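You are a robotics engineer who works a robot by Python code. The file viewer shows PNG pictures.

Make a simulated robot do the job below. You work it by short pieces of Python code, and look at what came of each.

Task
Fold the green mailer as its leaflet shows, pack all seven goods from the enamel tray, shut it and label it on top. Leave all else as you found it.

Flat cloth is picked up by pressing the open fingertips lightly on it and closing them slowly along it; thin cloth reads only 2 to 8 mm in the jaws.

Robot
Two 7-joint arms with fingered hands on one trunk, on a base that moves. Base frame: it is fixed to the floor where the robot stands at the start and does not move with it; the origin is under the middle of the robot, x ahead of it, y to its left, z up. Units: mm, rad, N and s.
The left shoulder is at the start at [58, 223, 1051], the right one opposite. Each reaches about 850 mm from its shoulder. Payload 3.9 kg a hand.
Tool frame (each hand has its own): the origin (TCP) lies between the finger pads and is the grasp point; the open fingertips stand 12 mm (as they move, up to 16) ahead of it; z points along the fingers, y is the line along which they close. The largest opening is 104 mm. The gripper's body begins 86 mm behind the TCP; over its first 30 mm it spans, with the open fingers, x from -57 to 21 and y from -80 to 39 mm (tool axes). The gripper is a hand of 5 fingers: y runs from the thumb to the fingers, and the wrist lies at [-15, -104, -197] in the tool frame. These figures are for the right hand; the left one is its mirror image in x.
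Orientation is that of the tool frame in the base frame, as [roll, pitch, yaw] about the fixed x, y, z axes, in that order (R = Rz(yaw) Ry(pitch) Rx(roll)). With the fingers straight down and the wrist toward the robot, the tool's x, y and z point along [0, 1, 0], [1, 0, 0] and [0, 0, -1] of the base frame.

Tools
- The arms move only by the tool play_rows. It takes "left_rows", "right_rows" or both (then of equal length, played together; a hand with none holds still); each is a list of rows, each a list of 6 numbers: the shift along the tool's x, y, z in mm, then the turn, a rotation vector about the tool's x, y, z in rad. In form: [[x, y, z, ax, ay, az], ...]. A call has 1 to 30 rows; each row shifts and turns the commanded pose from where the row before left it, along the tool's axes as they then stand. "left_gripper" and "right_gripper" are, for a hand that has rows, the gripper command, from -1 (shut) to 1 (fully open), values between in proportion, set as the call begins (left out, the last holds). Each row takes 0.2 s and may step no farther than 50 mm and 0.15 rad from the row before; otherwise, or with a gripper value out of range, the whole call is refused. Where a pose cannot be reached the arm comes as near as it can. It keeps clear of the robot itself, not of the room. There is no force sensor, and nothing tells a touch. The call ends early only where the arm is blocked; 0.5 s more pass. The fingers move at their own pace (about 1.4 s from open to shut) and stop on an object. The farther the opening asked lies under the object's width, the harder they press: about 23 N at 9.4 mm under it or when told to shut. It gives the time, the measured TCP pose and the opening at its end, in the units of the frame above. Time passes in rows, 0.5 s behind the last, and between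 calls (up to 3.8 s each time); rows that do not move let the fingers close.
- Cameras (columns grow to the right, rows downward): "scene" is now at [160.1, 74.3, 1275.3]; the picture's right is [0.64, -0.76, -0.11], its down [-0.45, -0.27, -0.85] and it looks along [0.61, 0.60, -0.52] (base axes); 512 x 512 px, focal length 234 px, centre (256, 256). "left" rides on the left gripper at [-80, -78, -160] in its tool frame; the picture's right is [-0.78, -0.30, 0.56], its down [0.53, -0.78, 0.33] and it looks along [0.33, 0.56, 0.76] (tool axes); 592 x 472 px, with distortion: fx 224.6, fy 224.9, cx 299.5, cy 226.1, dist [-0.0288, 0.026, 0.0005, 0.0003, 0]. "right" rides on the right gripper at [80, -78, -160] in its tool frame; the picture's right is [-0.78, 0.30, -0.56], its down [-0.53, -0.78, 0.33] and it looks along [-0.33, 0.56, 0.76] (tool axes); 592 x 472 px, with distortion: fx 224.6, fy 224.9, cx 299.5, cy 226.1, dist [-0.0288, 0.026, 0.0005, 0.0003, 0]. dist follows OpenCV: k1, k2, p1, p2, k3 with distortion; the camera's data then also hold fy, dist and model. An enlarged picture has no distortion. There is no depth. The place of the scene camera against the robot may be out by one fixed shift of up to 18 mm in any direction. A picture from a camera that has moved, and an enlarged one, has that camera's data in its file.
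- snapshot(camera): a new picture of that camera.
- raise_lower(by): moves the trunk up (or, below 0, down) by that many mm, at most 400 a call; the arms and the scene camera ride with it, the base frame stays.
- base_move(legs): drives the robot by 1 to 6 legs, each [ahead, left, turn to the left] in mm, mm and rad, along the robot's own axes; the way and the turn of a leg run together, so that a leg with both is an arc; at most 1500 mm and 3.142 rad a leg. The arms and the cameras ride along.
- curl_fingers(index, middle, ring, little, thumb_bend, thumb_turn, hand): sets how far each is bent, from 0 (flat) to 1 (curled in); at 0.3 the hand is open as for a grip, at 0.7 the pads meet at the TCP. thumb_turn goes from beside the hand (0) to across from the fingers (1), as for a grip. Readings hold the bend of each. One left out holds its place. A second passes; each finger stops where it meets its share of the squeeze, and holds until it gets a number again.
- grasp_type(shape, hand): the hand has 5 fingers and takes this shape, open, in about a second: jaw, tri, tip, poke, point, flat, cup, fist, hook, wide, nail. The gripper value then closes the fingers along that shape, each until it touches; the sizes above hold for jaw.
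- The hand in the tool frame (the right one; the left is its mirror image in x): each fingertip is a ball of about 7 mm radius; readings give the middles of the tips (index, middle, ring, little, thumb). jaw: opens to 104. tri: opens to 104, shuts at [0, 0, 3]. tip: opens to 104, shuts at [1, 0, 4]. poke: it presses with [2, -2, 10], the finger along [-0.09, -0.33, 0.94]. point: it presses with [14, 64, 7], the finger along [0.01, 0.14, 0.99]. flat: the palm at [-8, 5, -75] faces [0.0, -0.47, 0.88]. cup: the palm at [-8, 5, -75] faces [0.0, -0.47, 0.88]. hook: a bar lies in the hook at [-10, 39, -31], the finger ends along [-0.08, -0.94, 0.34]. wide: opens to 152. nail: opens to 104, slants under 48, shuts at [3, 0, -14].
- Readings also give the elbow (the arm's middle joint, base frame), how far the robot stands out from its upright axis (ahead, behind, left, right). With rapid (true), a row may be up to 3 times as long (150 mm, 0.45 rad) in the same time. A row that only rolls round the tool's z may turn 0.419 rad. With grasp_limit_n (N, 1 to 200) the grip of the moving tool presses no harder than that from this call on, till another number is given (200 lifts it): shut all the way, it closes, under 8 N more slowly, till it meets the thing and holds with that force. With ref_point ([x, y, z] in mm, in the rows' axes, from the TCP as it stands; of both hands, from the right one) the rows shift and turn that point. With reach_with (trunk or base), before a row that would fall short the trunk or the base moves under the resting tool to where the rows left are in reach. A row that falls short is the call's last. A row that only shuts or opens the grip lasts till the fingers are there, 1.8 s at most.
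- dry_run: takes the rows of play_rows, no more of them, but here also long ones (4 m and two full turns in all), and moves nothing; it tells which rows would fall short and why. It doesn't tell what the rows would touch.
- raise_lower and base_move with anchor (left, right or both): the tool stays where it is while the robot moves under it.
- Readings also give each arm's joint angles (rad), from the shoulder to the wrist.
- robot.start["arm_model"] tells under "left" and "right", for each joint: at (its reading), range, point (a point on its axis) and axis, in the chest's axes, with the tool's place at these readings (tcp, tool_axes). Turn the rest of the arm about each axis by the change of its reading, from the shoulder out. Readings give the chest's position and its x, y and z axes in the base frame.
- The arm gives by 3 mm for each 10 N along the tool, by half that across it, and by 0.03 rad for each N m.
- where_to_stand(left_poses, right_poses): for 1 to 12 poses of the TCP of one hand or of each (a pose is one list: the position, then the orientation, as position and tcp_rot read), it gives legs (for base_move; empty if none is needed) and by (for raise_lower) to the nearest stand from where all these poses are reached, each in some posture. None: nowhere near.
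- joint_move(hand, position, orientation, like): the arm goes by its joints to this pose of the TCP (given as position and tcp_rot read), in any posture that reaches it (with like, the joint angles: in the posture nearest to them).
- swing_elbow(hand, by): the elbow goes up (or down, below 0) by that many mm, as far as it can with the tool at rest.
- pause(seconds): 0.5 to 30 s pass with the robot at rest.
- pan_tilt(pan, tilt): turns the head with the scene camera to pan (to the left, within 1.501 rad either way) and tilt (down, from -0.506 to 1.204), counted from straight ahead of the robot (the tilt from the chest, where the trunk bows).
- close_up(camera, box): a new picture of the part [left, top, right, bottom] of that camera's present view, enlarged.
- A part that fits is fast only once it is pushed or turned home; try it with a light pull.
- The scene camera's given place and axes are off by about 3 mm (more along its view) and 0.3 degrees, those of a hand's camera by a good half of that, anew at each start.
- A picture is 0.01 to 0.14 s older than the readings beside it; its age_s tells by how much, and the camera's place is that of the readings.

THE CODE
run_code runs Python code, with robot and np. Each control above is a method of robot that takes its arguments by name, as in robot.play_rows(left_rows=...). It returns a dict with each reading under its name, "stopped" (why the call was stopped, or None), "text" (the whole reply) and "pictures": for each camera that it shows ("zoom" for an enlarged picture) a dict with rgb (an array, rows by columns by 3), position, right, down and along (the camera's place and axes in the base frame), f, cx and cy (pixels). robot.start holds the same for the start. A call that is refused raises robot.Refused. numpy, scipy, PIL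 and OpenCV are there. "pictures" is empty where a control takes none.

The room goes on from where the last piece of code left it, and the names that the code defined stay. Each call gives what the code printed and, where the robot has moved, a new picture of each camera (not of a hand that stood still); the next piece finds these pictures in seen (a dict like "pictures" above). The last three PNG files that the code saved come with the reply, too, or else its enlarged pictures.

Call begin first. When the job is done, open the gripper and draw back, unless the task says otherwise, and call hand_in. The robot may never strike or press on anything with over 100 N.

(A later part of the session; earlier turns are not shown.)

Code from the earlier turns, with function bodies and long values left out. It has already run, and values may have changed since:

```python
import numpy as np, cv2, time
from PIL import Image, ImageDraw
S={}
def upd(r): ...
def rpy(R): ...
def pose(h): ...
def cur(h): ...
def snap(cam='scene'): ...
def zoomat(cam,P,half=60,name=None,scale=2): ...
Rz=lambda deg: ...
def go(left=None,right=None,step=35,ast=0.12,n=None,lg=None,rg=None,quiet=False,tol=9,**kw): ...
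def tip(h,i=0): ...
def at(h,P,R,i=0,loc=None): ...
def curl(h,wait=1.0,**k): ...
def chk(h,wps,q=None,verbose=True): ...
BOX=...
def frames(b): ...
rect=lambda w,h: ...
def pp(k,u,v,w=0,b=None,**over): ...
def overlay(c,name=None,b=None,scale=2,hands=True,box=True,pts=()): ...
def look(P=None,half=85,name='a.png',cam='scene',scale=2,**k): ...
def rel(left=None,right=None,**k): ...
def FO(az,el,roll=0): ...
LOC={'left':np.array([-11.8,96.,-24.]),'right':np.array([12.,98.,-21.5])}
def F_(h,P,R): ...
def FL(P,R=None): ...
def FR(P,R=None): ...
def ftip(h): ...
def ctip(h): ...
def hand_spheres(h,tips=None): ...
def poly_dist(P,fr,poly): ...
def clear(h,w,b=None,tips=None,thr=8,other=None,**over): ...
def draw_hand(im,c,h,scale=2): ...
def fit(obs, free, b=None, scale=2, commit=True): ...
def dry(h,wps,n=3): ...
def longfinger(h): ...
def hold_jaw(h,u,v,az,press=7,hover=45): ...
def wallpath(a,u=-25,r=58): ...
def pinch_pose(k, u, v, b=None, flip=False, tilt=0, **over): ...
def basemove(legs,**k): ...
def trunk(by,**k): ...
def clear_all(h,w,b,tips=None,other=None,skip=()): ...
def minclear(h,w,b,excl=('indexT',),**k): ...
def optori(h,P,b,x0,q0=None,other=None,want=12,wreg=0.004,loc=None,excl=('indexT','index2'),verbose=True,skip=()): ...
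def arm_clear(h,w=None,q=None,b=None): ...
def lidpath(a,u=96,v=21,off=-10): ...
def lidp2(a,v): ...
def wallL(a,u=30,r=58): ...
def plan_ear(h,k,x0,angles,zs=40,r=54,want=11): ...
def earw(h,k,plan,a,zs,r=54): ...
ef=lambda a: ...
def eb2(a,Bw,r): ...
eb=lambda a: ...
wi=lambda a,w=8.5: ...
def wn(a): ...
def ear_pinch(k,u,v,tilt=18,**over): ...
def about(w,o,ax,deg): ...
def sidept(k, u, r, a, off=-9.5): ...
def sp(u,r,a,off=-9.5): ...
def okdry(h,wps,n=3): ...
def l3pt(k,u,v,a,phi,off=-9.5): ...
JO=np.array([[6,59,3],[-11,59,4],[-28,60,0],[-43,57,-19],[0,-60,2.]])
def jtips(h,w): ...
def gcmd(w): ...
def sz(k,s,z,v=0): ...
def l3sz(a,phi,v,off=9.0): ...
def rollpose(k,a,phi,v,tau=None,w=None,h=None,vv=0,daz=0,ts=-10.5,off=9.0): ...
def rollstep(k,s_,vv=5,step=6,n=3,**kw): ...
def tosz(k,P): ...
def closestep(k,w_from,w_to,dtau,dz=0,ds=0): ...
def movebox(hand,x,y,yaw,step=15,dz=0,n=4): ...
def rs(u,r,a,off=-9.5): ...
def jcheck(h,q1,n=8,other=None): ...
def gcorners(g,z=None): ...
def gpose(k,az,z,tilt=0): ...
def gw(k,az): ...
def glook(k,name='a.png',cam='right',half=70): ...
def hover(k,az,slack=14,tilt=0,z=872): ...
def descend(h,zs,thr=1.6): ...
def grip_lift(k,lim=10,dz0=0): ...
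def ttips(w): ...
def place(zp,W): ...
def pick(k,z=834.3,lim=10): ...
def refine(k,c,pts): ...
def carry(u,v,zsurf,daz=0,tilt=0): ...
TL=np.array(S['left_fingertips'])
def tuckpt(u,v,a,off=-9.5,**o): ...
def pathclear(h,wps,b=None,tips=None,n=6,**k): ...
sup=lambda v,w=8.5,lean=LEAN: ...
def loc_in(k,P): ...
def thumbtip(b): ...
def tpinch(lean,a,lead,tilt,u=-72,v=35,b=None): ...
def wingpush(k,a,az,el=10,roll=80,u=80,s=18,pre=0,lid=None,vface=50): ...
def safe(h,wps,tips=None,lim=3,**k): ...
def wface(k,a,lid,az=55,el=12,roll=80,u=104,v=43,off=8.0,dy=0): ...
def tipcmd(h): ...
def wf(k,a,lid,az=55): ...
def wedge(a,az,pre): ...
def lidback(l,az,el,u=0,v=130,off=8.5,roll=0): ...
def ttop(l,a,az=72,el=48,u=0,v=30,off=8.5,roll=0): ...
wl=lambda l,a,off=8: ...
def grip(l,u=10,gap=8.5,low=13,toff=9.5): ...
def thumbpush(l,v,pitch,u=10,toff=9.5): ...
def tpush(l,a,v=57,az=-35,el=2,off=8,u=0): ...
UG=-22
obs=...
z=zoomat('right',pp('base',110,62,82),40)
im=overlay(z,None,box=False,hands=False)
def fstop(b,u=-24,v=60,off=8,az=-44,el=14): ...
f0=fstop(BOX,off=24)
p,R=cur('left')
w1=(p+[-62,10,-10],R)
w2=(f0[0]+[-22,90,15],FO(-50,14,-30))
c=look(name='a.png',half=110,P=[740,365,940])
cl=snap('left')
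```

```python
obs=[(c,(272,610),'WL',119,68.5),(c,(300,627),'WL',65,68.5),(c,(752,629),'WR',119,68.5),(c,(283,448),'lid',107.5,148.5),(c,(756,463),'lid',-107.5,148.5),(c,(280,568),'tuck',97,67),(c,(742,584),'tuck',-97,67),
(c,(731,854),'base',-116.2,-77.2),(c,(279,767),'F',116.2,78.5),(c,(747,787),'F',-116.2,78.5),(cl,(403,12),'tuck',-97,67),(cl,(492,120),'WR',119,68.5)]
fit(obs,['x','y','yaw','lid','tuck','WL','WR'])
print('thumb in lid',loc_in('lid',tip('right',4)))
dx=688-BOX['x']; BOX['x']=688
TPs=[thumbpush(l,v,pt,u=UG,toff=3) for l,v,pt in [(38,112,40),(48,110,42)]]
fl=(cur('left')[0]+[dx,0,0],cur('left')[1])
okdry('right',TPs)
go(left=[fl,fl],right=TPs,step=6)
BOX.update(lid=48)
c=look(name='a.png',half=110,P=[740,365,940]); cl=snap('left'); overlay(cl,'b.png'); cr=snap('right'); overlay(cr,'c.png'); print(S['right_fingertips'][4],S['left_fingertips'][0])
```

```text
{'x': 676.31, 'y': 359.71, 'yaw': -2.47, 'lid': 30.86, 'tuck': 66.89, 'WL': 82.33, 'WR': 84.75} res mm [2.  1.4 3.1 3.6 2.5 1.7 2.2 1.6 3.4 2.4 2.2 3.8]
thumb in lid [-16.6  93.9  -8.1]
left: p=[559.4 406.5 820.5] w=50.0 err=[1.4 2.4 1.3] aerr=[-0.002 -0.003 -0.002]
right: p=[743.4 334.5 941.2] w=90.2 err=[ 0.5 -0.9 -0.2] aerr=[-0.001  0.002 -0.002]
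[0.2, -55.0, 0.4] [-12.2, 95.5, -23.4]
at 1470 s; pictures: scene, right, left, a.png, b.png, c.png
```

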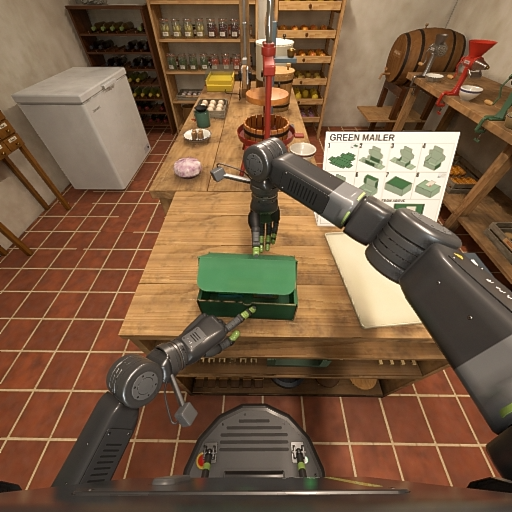

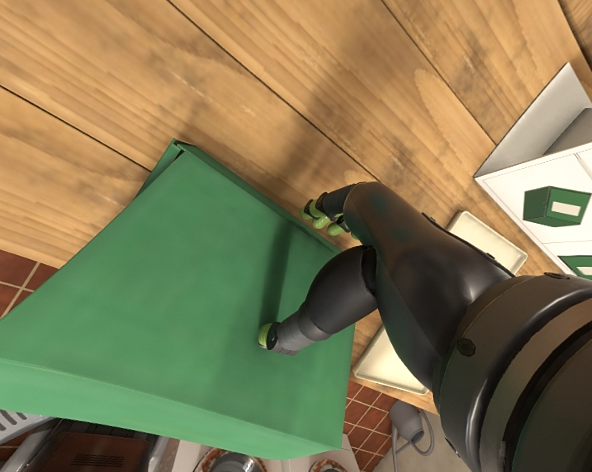

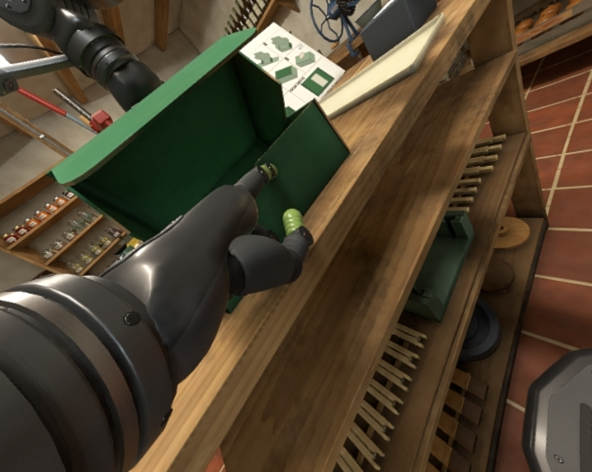

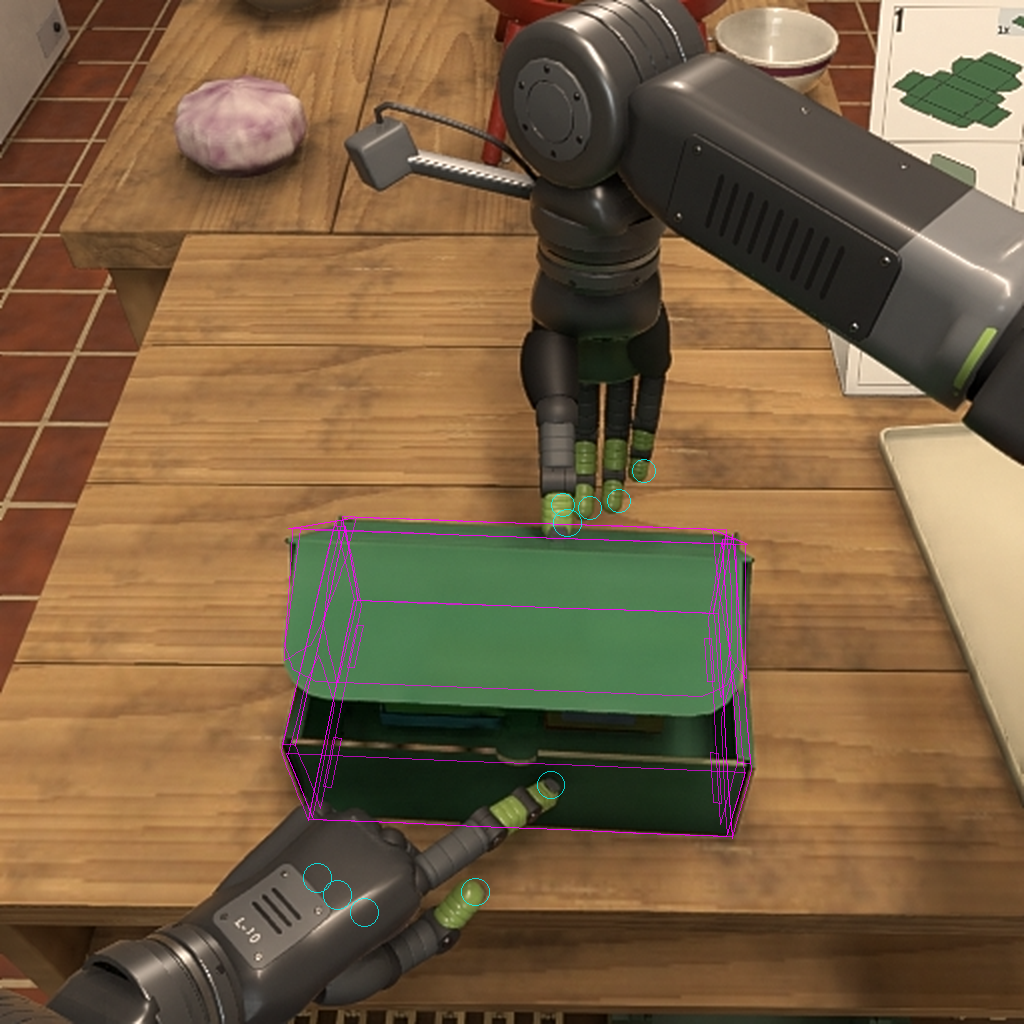

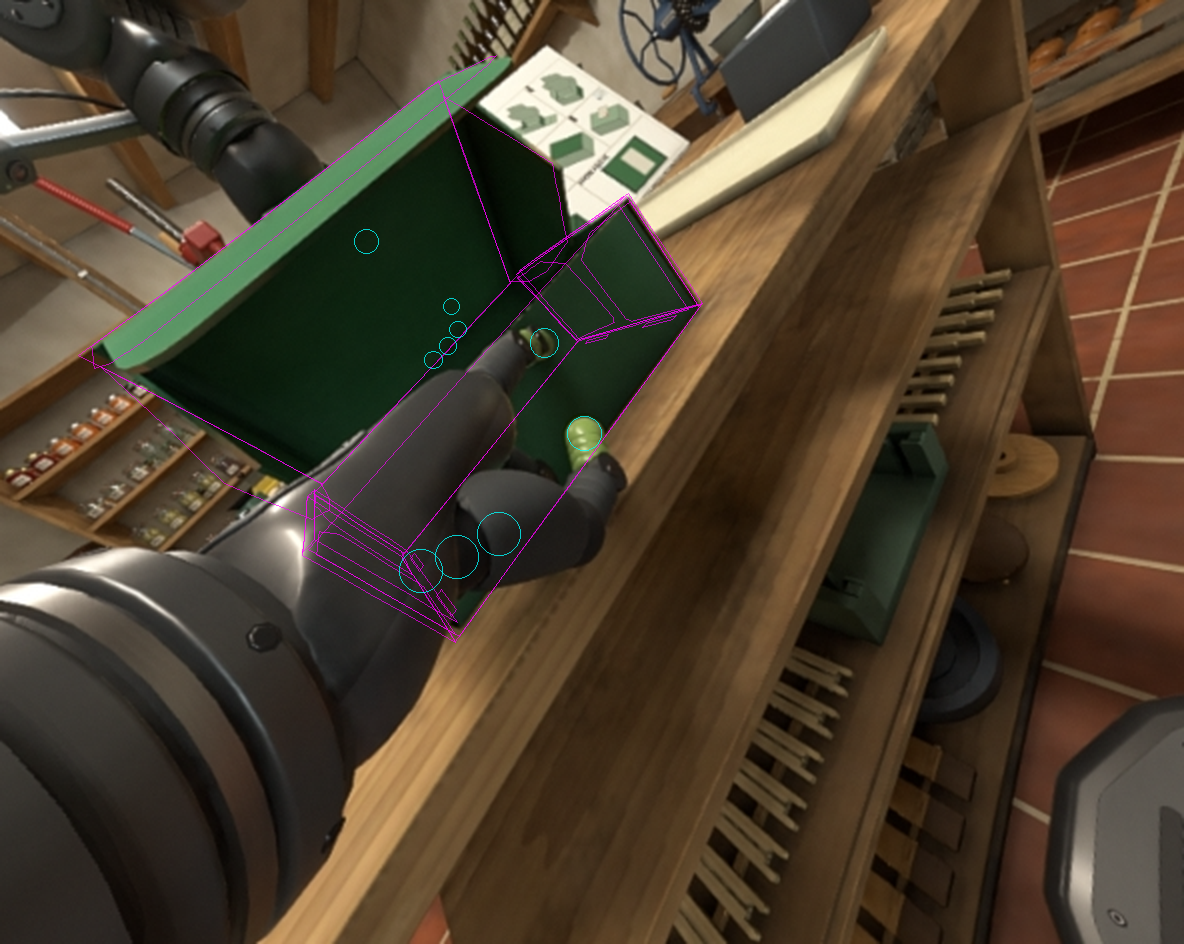

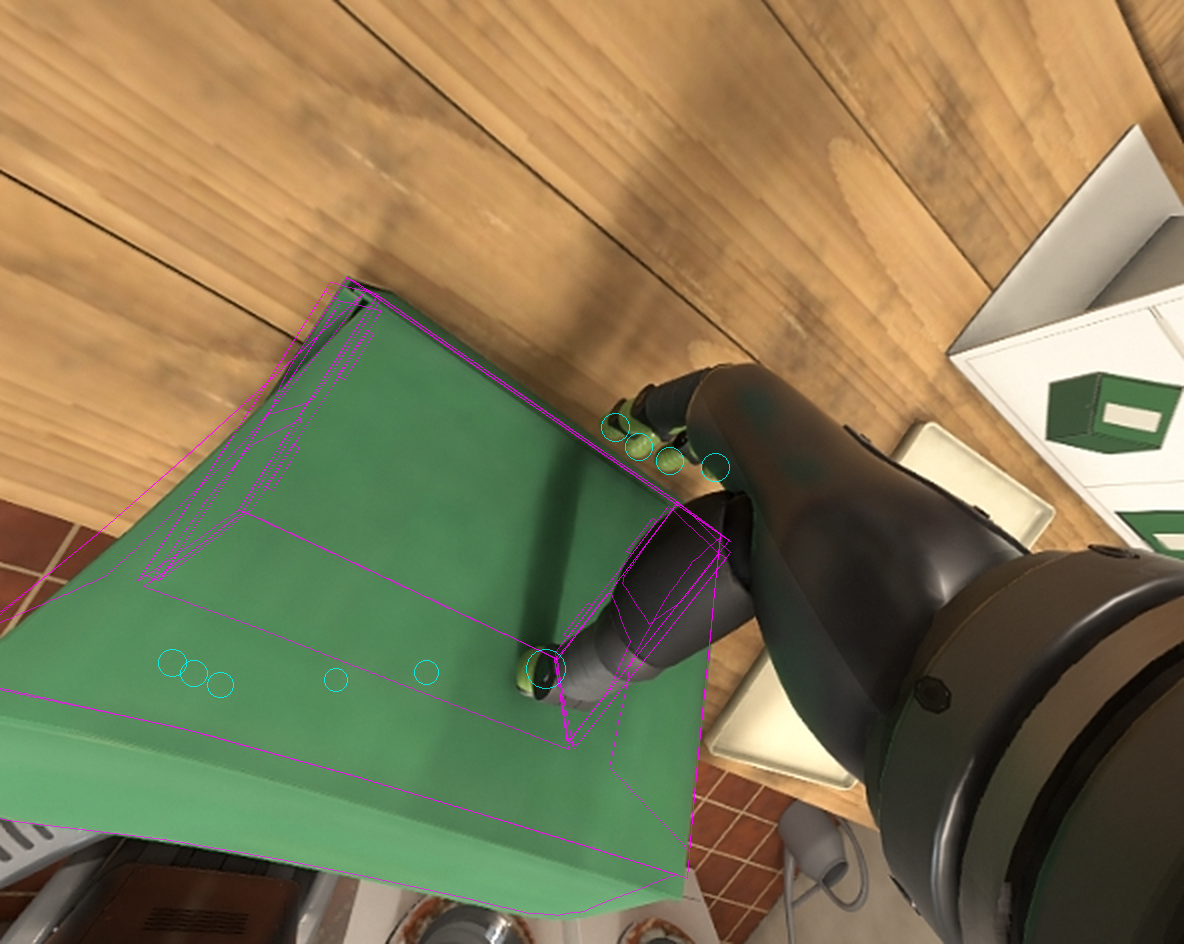

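```python
obs=[(c,(286,540),'lid',107.5,148.5),(c,(753,559),'lid',-107.5,148.5),(c,(294,683),'tuck',97,67),(c,(733,704),'tuck',-97,67),(c,(733,833),'base',-116.2,-77.2),(c,(287,743),'F',116.2,78.5),(c,(748,763),'F',-116.2,78.5),(c,(341,518),'B',116.2,76.5),(c,(737,534),'B',-116.2,76.5),
(cl,(506,60),'tuck',-97,67),(cl,(113,365),'tuck',97,67),(cl,(697,303),'base',-116.2,-77.2),(cl,(632,198),'F',-116.2,78.5),(cr,(354,283),'B',116.2,76.5),(cr,(684,897),'lid',-107.5,148.5)]
fit(obs,['x','y','yaw','lid','tuck','B','F']); BOX.update(WL=87,WR=87)
b1=fit(obs[:9],['x','y','yaw','lid','tuck','B'],commit=False)
CL=180-BOX['B']
print('phi',CL-BOX['lid'],'thumb in lid',loc_in('lid',tip('right',4)),'cmd thumb',loc_in('lid',cur('right')[0]+cur('right')[1]@JO[4]),'index in B',loc_in('B',tip('right',0)),loc_in('B',tip('right',2)))
print('left tip in F',loc_in('F',tipcmd('left')), loc_in('F',tip('left')))
```

```text
{'x': 691.21, 'y': 357.39, 'yaw': -3.07, 'lid': 43.38, 'tuck': 67.7, 'B': 90.86, 'F': 89.15} res mm [2.6 0.7 1.2 2.1 2.3 2.3 2.1 3.6 3.1 3.3 2.6 2.3 4.1 2.6 3.9]
{'x': 691.89, 'y': 357.56, 'yaw': -2.86, 'lid': 43.96, 'tuck': 65.01, 'B': 90.95} res mm [2.4 0.6 0.1 1.6 2.4 2.4 1.1 3.1 3.4]
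phi 45.76 thumb in lid [-20.2 101.5  -9.7] cmd thumb [-19.8 106.9  -7.4] index in B [-13.7  77.4 -18.8] [-47.9  79.7 -21.8]
left tip in F [-19.6  59.9  -7.2] [-17.3  60.8  -6.6]
at 1470 s; pictures: none, as the robot has not moved
```

```python
UP=-30
def gp(phi,gap=9): return grip(CL-phi,u=UG,gap=gap,low=12,toff=7.5)[0]
def tp(phi,a,v=57,off=7,az=-40,el=8): return tpush(CL-phi,a,v=v,az=az,el=el,off=off,u=UP)
g1=gp(43,13); g2=gp(40,9.5)
print(minclear('right',g1,dict(BOX,lid=CL-43),tips=JO,excl=('thumbT',)))
okdry('right',[g1,g2,gp(34),gp(20),gp(0)])
p,R=cur('left'); t0=tp(40,67,off=24)
w1=(p+[-42,10,5],R); w2=(np.array([w1[0][0],t0[0][1],t0[0][2]]),t0[1])
pathclear('left',[w1,w2,t0],b=dict(BOX,lid=CL-40),tips=TL,other=g2)
SEQ=[(40,68),(39,78),(37.5,88),(36,96),(34,102)]
LL_=[tp(*s) for s in SEQ]; RR=[gp(s[0]) for s in SEQ]
for s,w in zip(SEQ,LL_): print(s,minclear('left',w,dict(BOX,lid=CL-s[0],tuck=s[1]),tips=TL,excl=('indexT','index2'))[:2],loc_in('base',pp('tuck',0,72,lid=CL-s[0],tuck=s[1]))[1:],loc_in('base',w[0]+w[1]@LOC['left'])[1:])
q=chk('left',[w1,w2,t0]+LL_[::2]); print(dry('left',[w1,w2,t0]+LL_))
```

```text
[(5.1, 'B:middleT'), (8.9, 'lid:thumb2'), (42.1, 'tuck:thumb2')]
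left [(7.2, 'F:indexT'), (21.6, 'tuck:indexT'), (18.6, 'tuck:indexT')]
(40, 68) [(11.1, 'tuck:little1'), (57.2, 'F:ring1')] [-101.3  138.1] [-91.3 151.4]
(39, 78) [(13.6, 'tuck:little1'), (46.6, 'F:ring1')] [-95.3 124.6] [-88.1 139.5]
(37.5, 88) [(16.6, 'tuck:little1'), (35.7, 'F:ring1')] [-87.6 111.3] [-83.4 127.4]
(36, 96) [(19.3, 'tuck:little1'), (27.0, 'F:ring1')] [-80.1 101.4] [-78.6 117.9]
(34, 102) [(20.7, 'F:little1'), (21.6, 'tuck:little1')] [-74.   92.8] [-74.9 109.3]
left [516. 414. 824.] err 0.0 [-0.54  0.28 -0.23  2.34  0.65 -0.76 -0.61] margin 0.17 elbow [115. 653. 930.]
left [516. 389. 919.] err 23.7 [-0.5   0.19 -0.22  2.48  0.7  -0.84 -0.61] margin 0.03 elbow [123. 625. 918.]
left [547. 389. 919.] err 7.9 [-0.38  0.12 -0.21  2.48  0.61 -1.   -0.54] margin 0.03 elbow [156. 600. 900.]
left [555. 389. 903.] err 0.0 [-0.39  0.11 -0.21  2.46  0.59 -0.98 -0.55] margin 0.06 elbow [155. 598. 901.]
left [563. 388. 879.] err 0.0 [-0.39  0.12 -0.22  2.37  0.63 -0.9  -0.6 ] margin 0.14 elbow [155. 603. 901.]
left [572. 388. 861.] err 0.0 [-0.38  0.13 -0.22  2.3   0.66 -0.85 -0.63] margin 0.21 elbow [159. 606. 900.]
left hand would fall short: row 6 (row 6: joint 4 at its end (1 is at the shoulder); short by 33.0 mm and 0.035 rad; another posture of the arm reaches the last pose; with reach_with the robot looks for a place from which the rows are in reach)
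at 1473 s; pictures: scene
```

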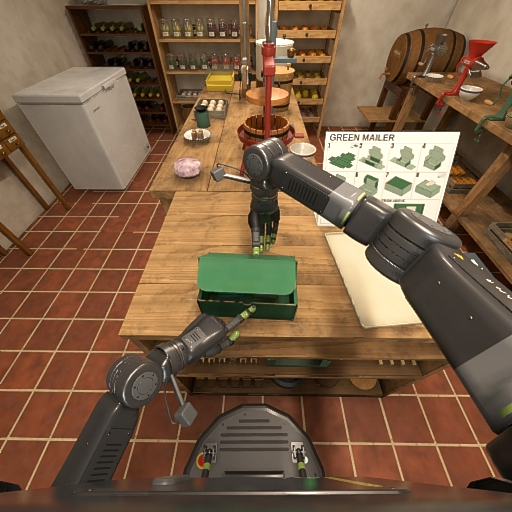

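```python
p,R=cur('left')
SEQ=[(40,68,-5),(39,78,-3),(37.5,88,0),(36,96,3),(34,102,6)]
LL_=[tp(f,a,el=e,az=-38) for f,a,e in SEQ]; RR=[gp(s[0]) for s in SEQ]
def lat(x,z,az,el): return at('left',pp('base',UP,x,z),FO(az+BOX['yaw'],el,0),loc=LOC['left'])
A=[lat(-122,75,-41,8),lat(-122,146,-40,-8),tp(40,67,off=20,el=-7,az=-38)]
pathclear('left',A,b=dict(BOX,lid=CL-40),tips=TL,other=g2)
for s,w in zip(SEQ,LL_): print(s,minclear('left',w,dict(BOX,lid=CL-s[0],tuck=s[1]),tips=TL,excl=('indexT','index2'))[:2])
q=chk('left',A+LL_[::2]); print(dry('left',A+LL_))
```

```text
left [(6.2, 'F:indexT'), (13.8, 'tuck:indexT'), (12.2, 'tuck:indexT')]
(40, 68, -5) [(16.0, 'tuck:index1'), (44.0, 'F:ring1')]
(39, 78, -3) [(18.2, 'tuck:little1'), (37.0, 'F:ring1')]
(37.5, 88, 0) [(20.0, 'tuck:little1'), (30.6, 'F:ring1')]
(36, 96, 3) [(22.0, 'tuck:little1'), (25.7, 'F:ring1')]
(34, 102, 6) [(21.9, 'F:little1'), (24.4, 'tuck:little1')]
left [526. 391. 827.] err 0.0 [-0.52  0.28 -0.29  2.28  0.7  -0.61 -0.67] margin 0.23 elbow [120. 652. 927.]
left [541. 375. 881.] err 0.0 [-0.47  0.45 -0.42  2.28  0.88 -0.24 -0.72] margin 0.23 elbow [141. 701. 936.]
left [563. 374. 900.] err 0.0 [-0.45  0.31 -0.34  2.32  0.77 -0.41 -0.65] margin 0.19 elbow [142. 660. 919.]
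left [567. 376. 889.] err 0.0 [-0.43  0.3  -0.33  2.3   0.75 -0.45 -0.63] margin 0.21 elbow [146. 656. 916.]
left [569. 380. 870.] err 0.0 [-0.42  0.26 -0.31  2.28  0.69 -0.55 -0.6 ] margin 0.23 elbow [149. 644. 911.]
left [572. 385. 859.] err 0.0 [-0.39  0.21 -0.29  2.29  0.6  -0.71 -0.53] margin 0.22 elbow [157. 629. 905.]
every row is in reach
at 1475 s; pictures: scene
```

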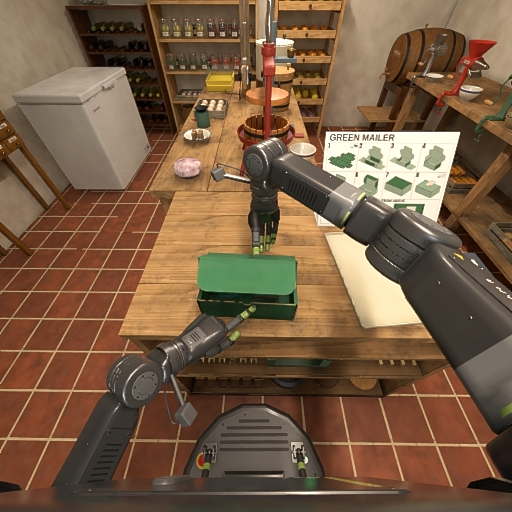

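```python
A=[lat(-122,75,-41,8),lat(-121,146,-40,-4),tp(40,67,off=17,el=-5,az=-38)]
okdry('left',A)
go(right=[g1,g2],step=6,ast=0.05)
go(left=A,step=22); print(S['left_joint angles'])
BOX.update(lid=CL-40,tuck=67)
c=look(name='a.png',half=90,P=[720,355,920]); cl=snap('left'); overlay(cl,'b.png'); cr=snap('right'); overlay(cr,'c.png'); print(S['right_fingertips'],S['left_fingertips'][0])
```

```text
right: p=[735.2 331.6 930.9] w=90.2 err=[-0.7 -1.4  0.5] aerr=[-0.006 -0.    -0.001]
left: p=[563.7 378.  900.5] w=52.1 err=[1.8 2.2 1.5] aerr=[-0.001  0.012 -0.002]
[-0.456, 0.248, -0.297, 2.358, 0.749, -0.529, -0.646]
[[6.1, 58.8, 3.1], [-10.8, 58.5, 4.5], [-28.2, 59.3, -0.4], [-42.4, 57.1, -19.0], [1.1, -56.5, 1.6]] [-11.7, 97.0, -25.9]
at 1482 s; pictures: scene, right, left, a.png, b.png, c.png
```

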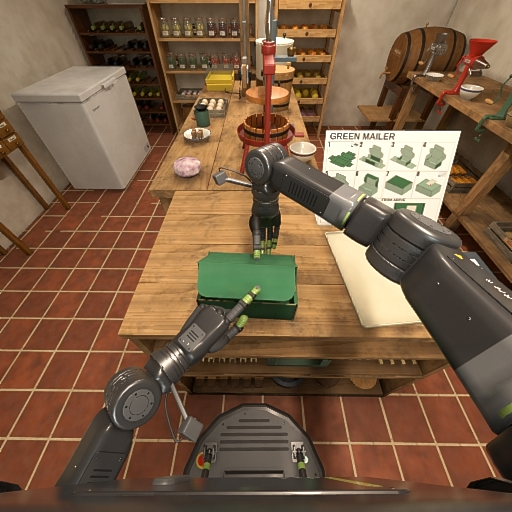

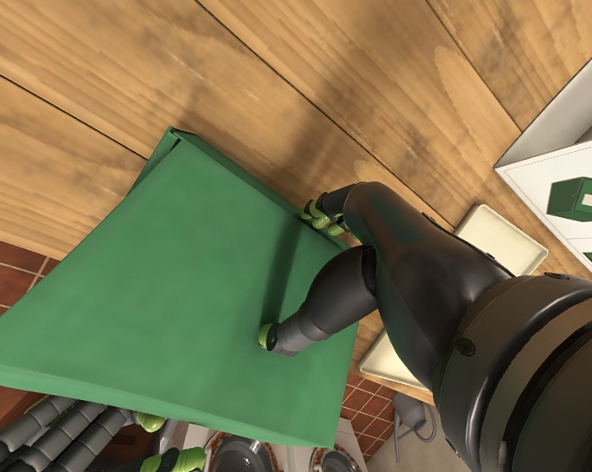

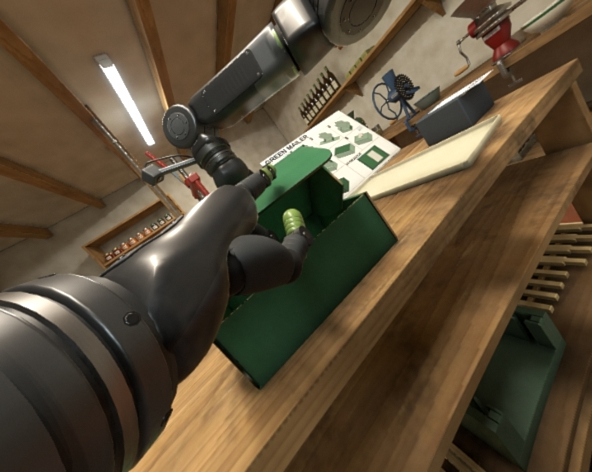

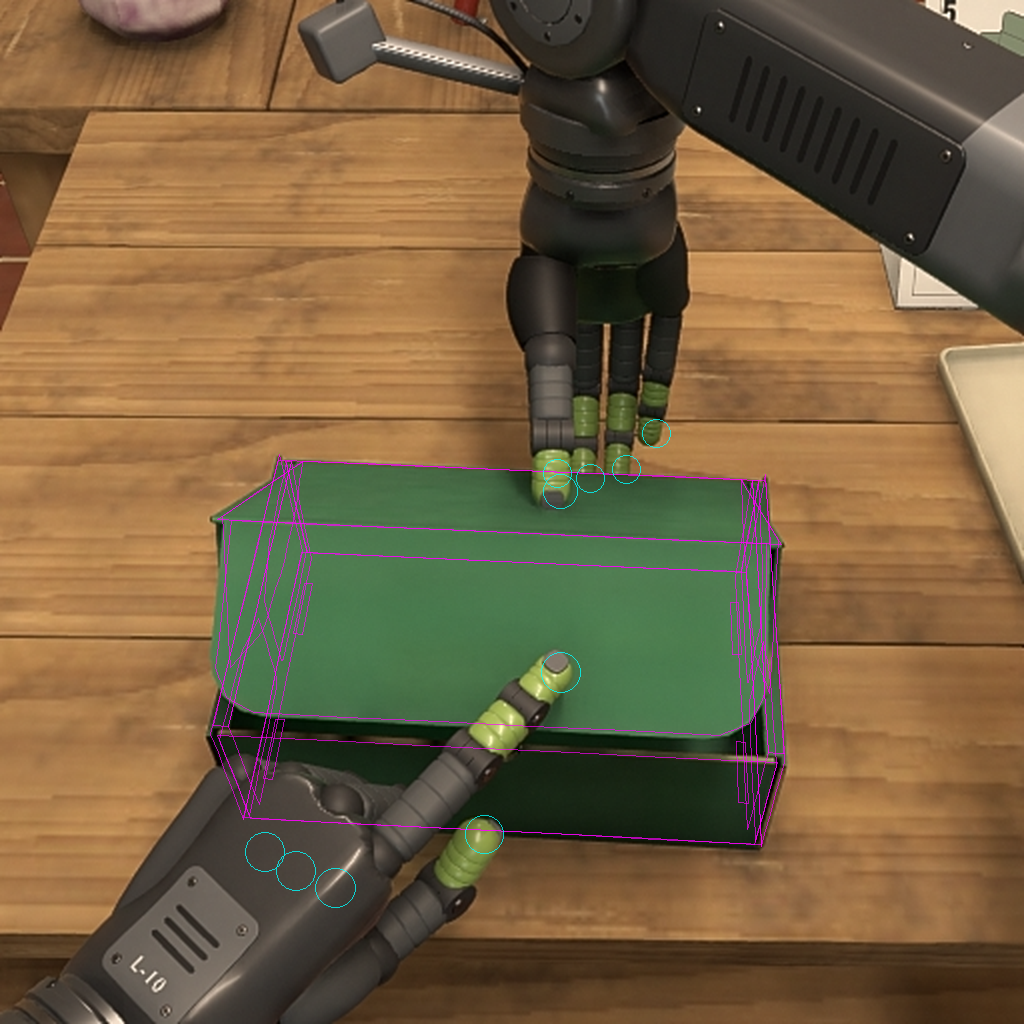

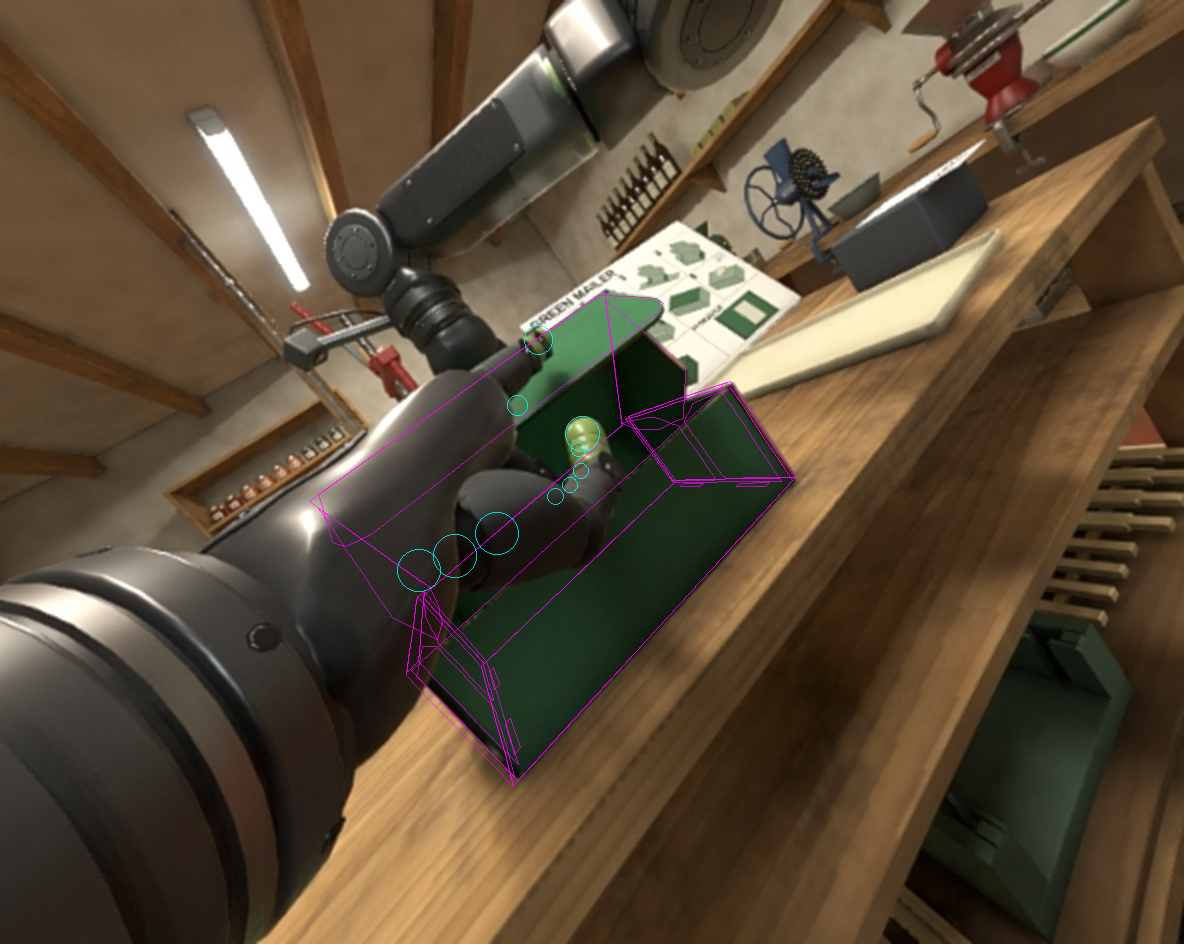

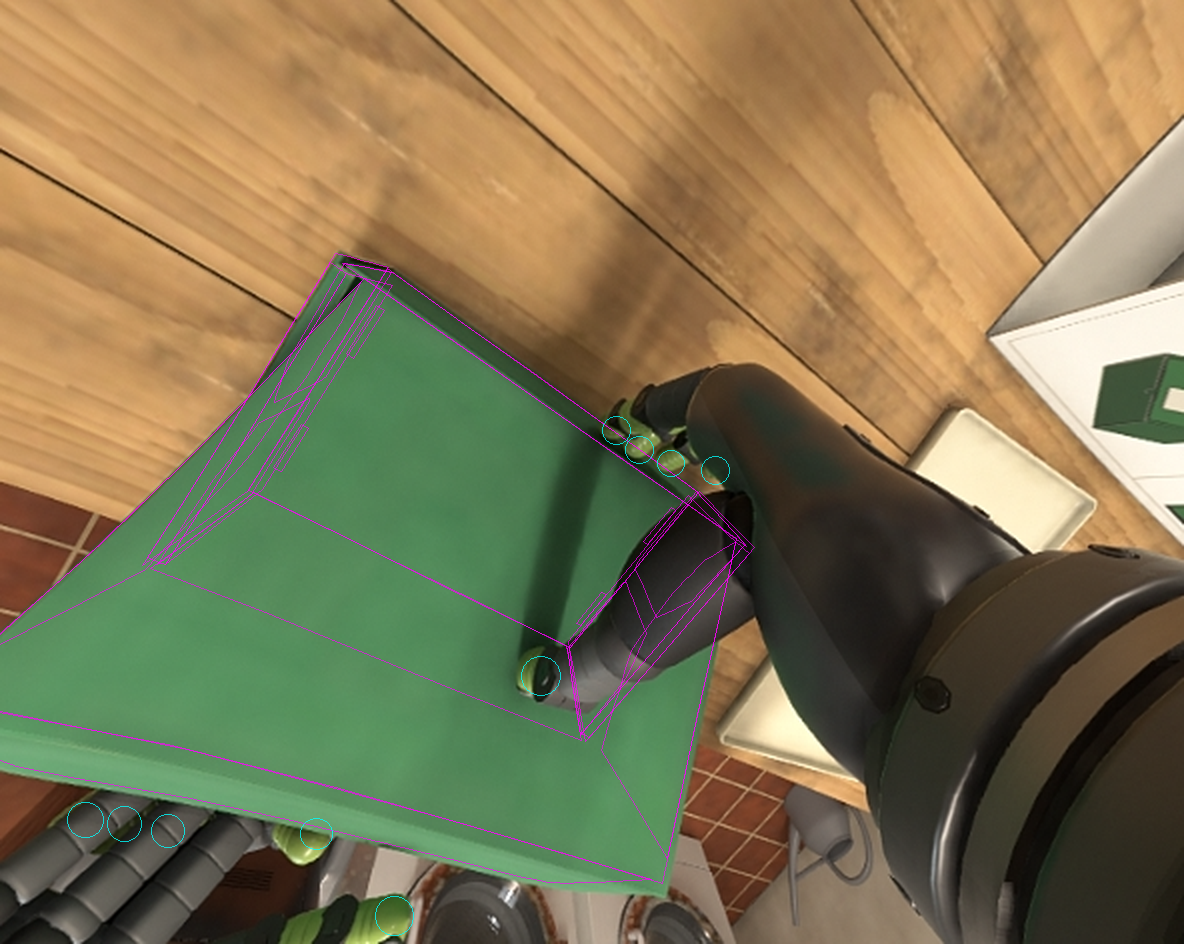

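```python
X=Rz(BOX['yaw'])@np.array([1.,0,0])
LL_=[(w[0]+X*d-[0,1.5,1.5],w[1]) for w,d in zip([tp(f,a,el=e,az=-38) for f,a,e in SEQ],(0,1,2,3,4))]
go(left=LL_,right=RR,step=7,ast=0.06)
BOX.update(lid=CL-34,tuck=102)
c=look(name='a.png',half=70,P=[690,355,910],box=False,hands=False); cl=zoomat('left',pp('F',-70,70),75); overlay(cl,'b.png'); overlay(c,'c.png'); print(S['right_fingertips'],S['left_fingertips'][0])
```

```text
left: p=[576.  383.6 857.7] w=56.6 err=[0.2 0.8 0.6] aerr=[-0.007 -0.006 -0.005]
right: p=[731.4 333.6 928.8] w=90.2 err=[-0.2  0.4  2.1] aerr=[ 0.001 -0.003  0.001]
[[6.1, 58.8, 3.1], [-10.7, 60.8, 3.3], [-28.2, 59.3, -0.4], [-42.4, 57.1, -19.0], [1.1, -56.5, 1.6]] [-12.8, 102.1, -31.2]
at 1488 s; pictures: scene, right, left, a.png, b.png, c.png
```

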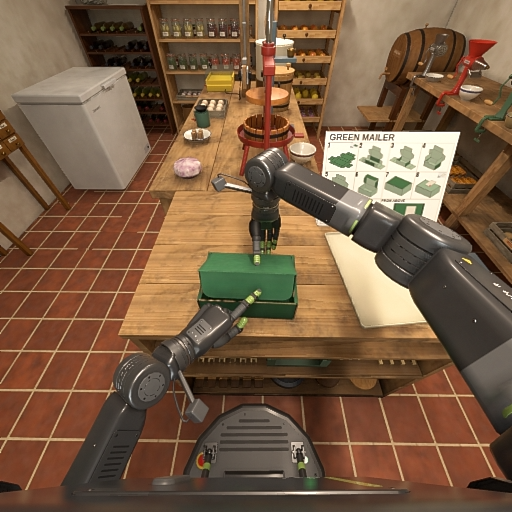

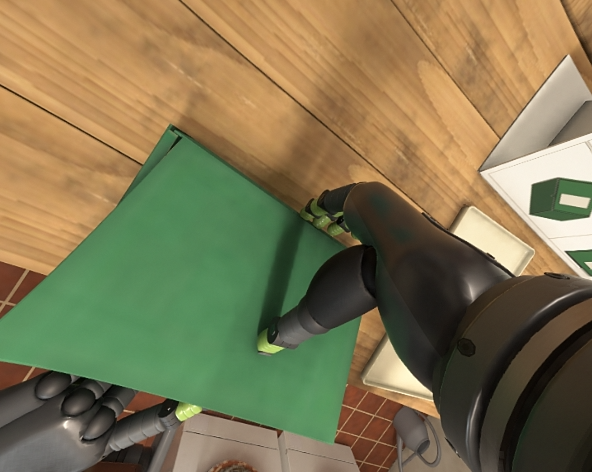

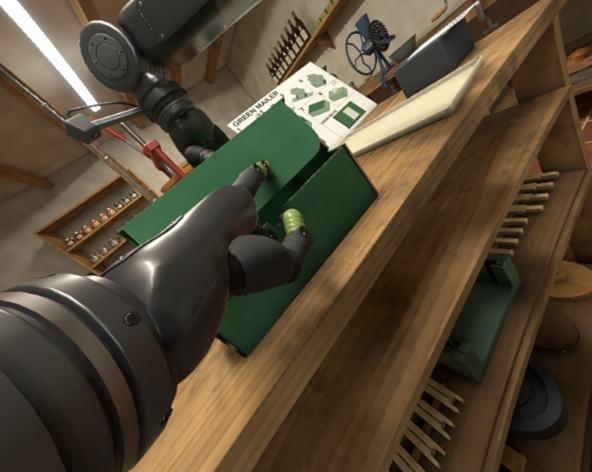

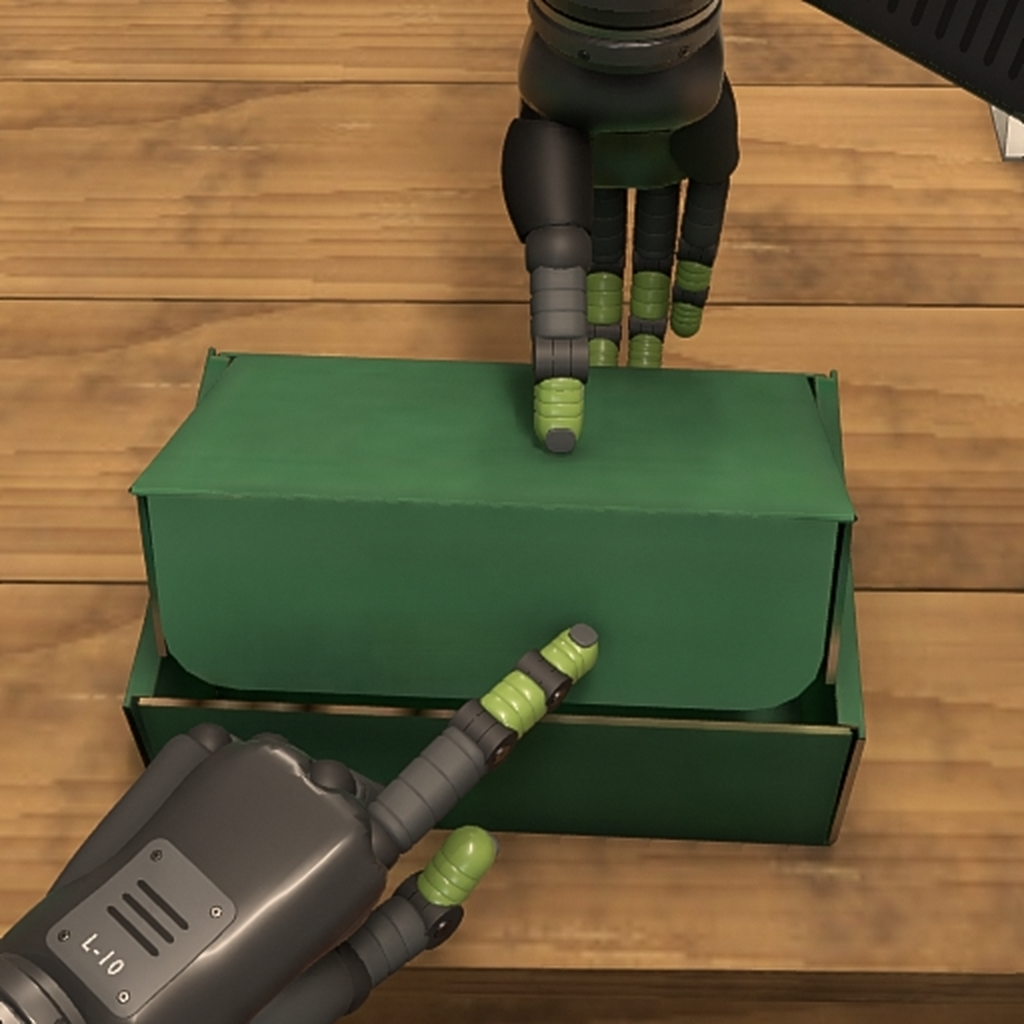

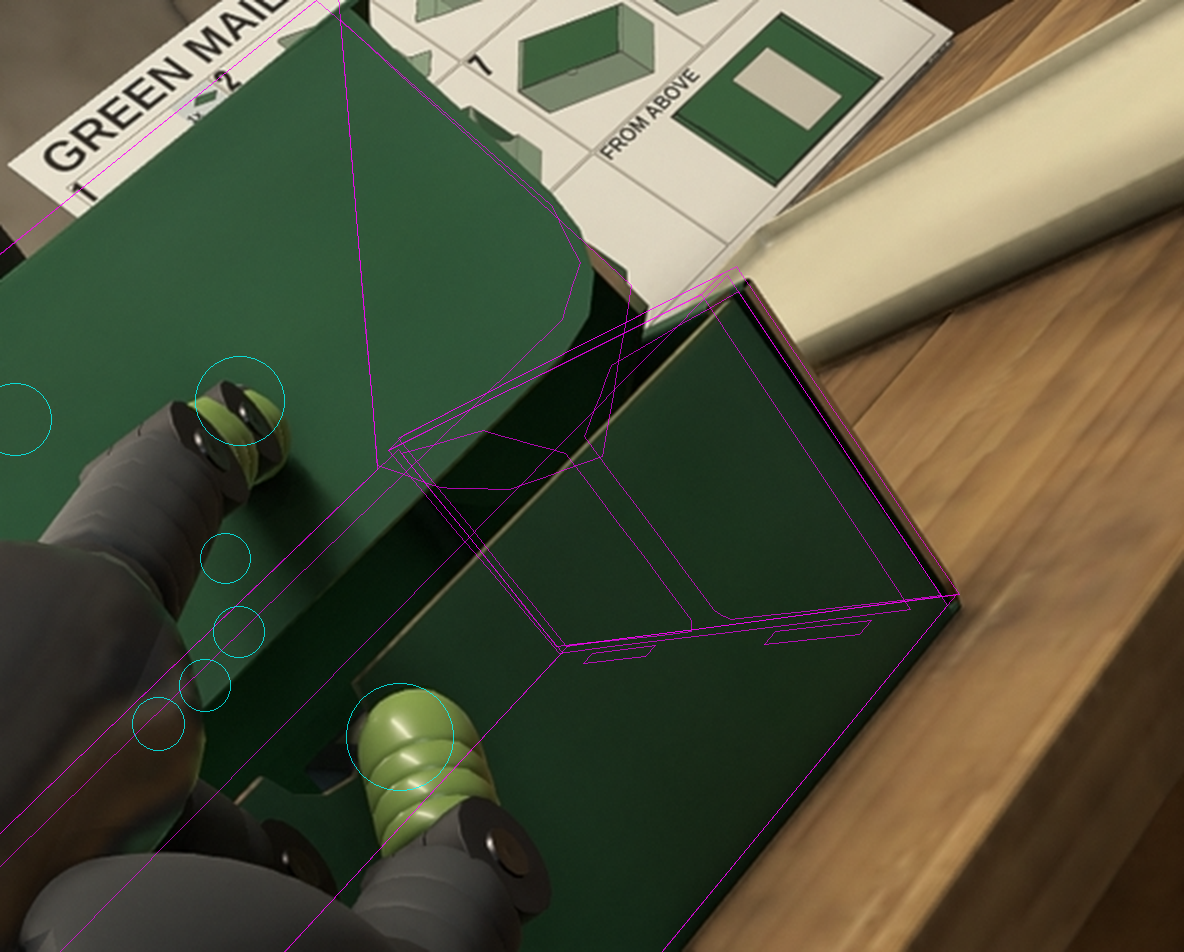

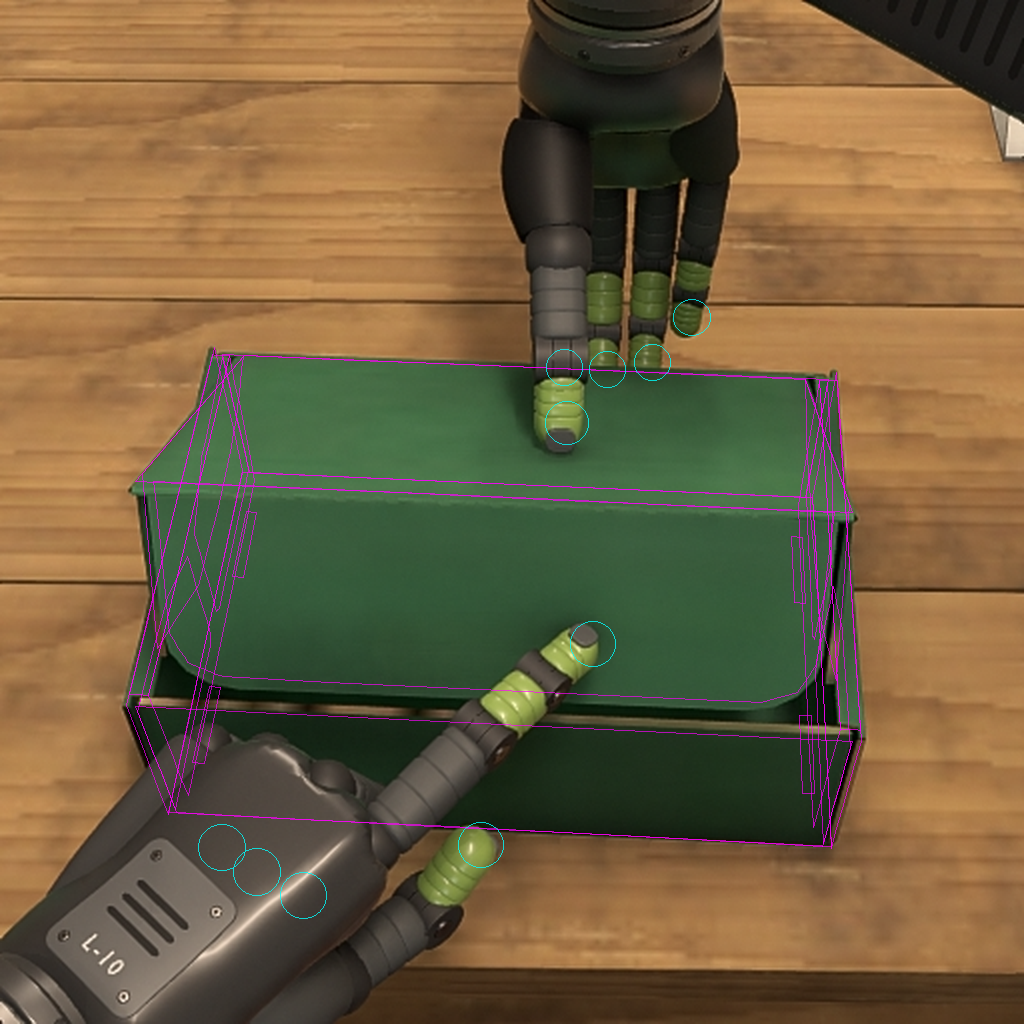

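```python
SEQ=[(34,106.5,57),(30,106.5,57),(26.5,105,52),(22,101,40),(18,97,30)]
LL_=[(w[0]+X*4-[0,1.5,1.0],w[1]) for w in [tp(f,a,v=v,el=8,az=-38) for f,a,v in SEQ]]; RR=[gp(s[0]) for s in SEQ]
for s,w in zip(SEQ,LL_): print(s,loc_in('base',pp('tuck',0,72,lid=CL-s[0],tuck=s[1]))[1:],loc_in('base',w[0]+w[1]@LOC['left'])[1:],minclear('left',w,dict(BOX,lid=CL-s[0],tuck=s[1]),tips=TL,excl=(),skip=('tuck',))[0])
go(left=LL_,right=RR,step=6,ast=0.05)
BOX.update(lid=CL-18,tuck=97)
c=look(name='a.png',half=70,P=[690,355,910],box=False,hands=False); cl=zoomat('left',pp('F',-70,70),75); overlay(cl,'b.png',box=False); print(S['right_fingertips'],S['left_fingertips'][0])
```

```text
(34, 106.5, 57) [-68.7  90.9] [-66.8 106.3] (14.9, 'F:little1')
(30, 106.5, 57) [-69.4  80.7] [-68.6  96. ] (12.3, 'F:index2')
(26.5, 105, 52) [-71.2  72.2] [-70.   92.2] (8.4, 'F:index2')
(22, 101, 40) [-75.4  61.4] [-72.1  93.2] (9.3, 'F:index2')
(18, 97, 30) [-78.9  51.7] [-73.7  93.3] (9.4, 'F:indexT')
left: p=[570.8 387.9 845.4] w=52.2 err=[-0.2  3.3  0.5] aerr=[-0.001  0.001 -0.001]
right: p=[724.3 332.8 919.2] w=92.1 err=[ 1.1 -0.8  4.4] aerr=[ 0.     0.003 -0.003]
[[4.7, 49.3, 4.6], [-10.7, 60.8, 3.3], [-28.2, 59.3, -0.4], [-42.4, 57.1, -19.0], [0.5, -59.1, 0.8]] [-16.3, 98.0, -26.4]
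at 1494 s; pictures: scene, right, left, a.png, b.png
```

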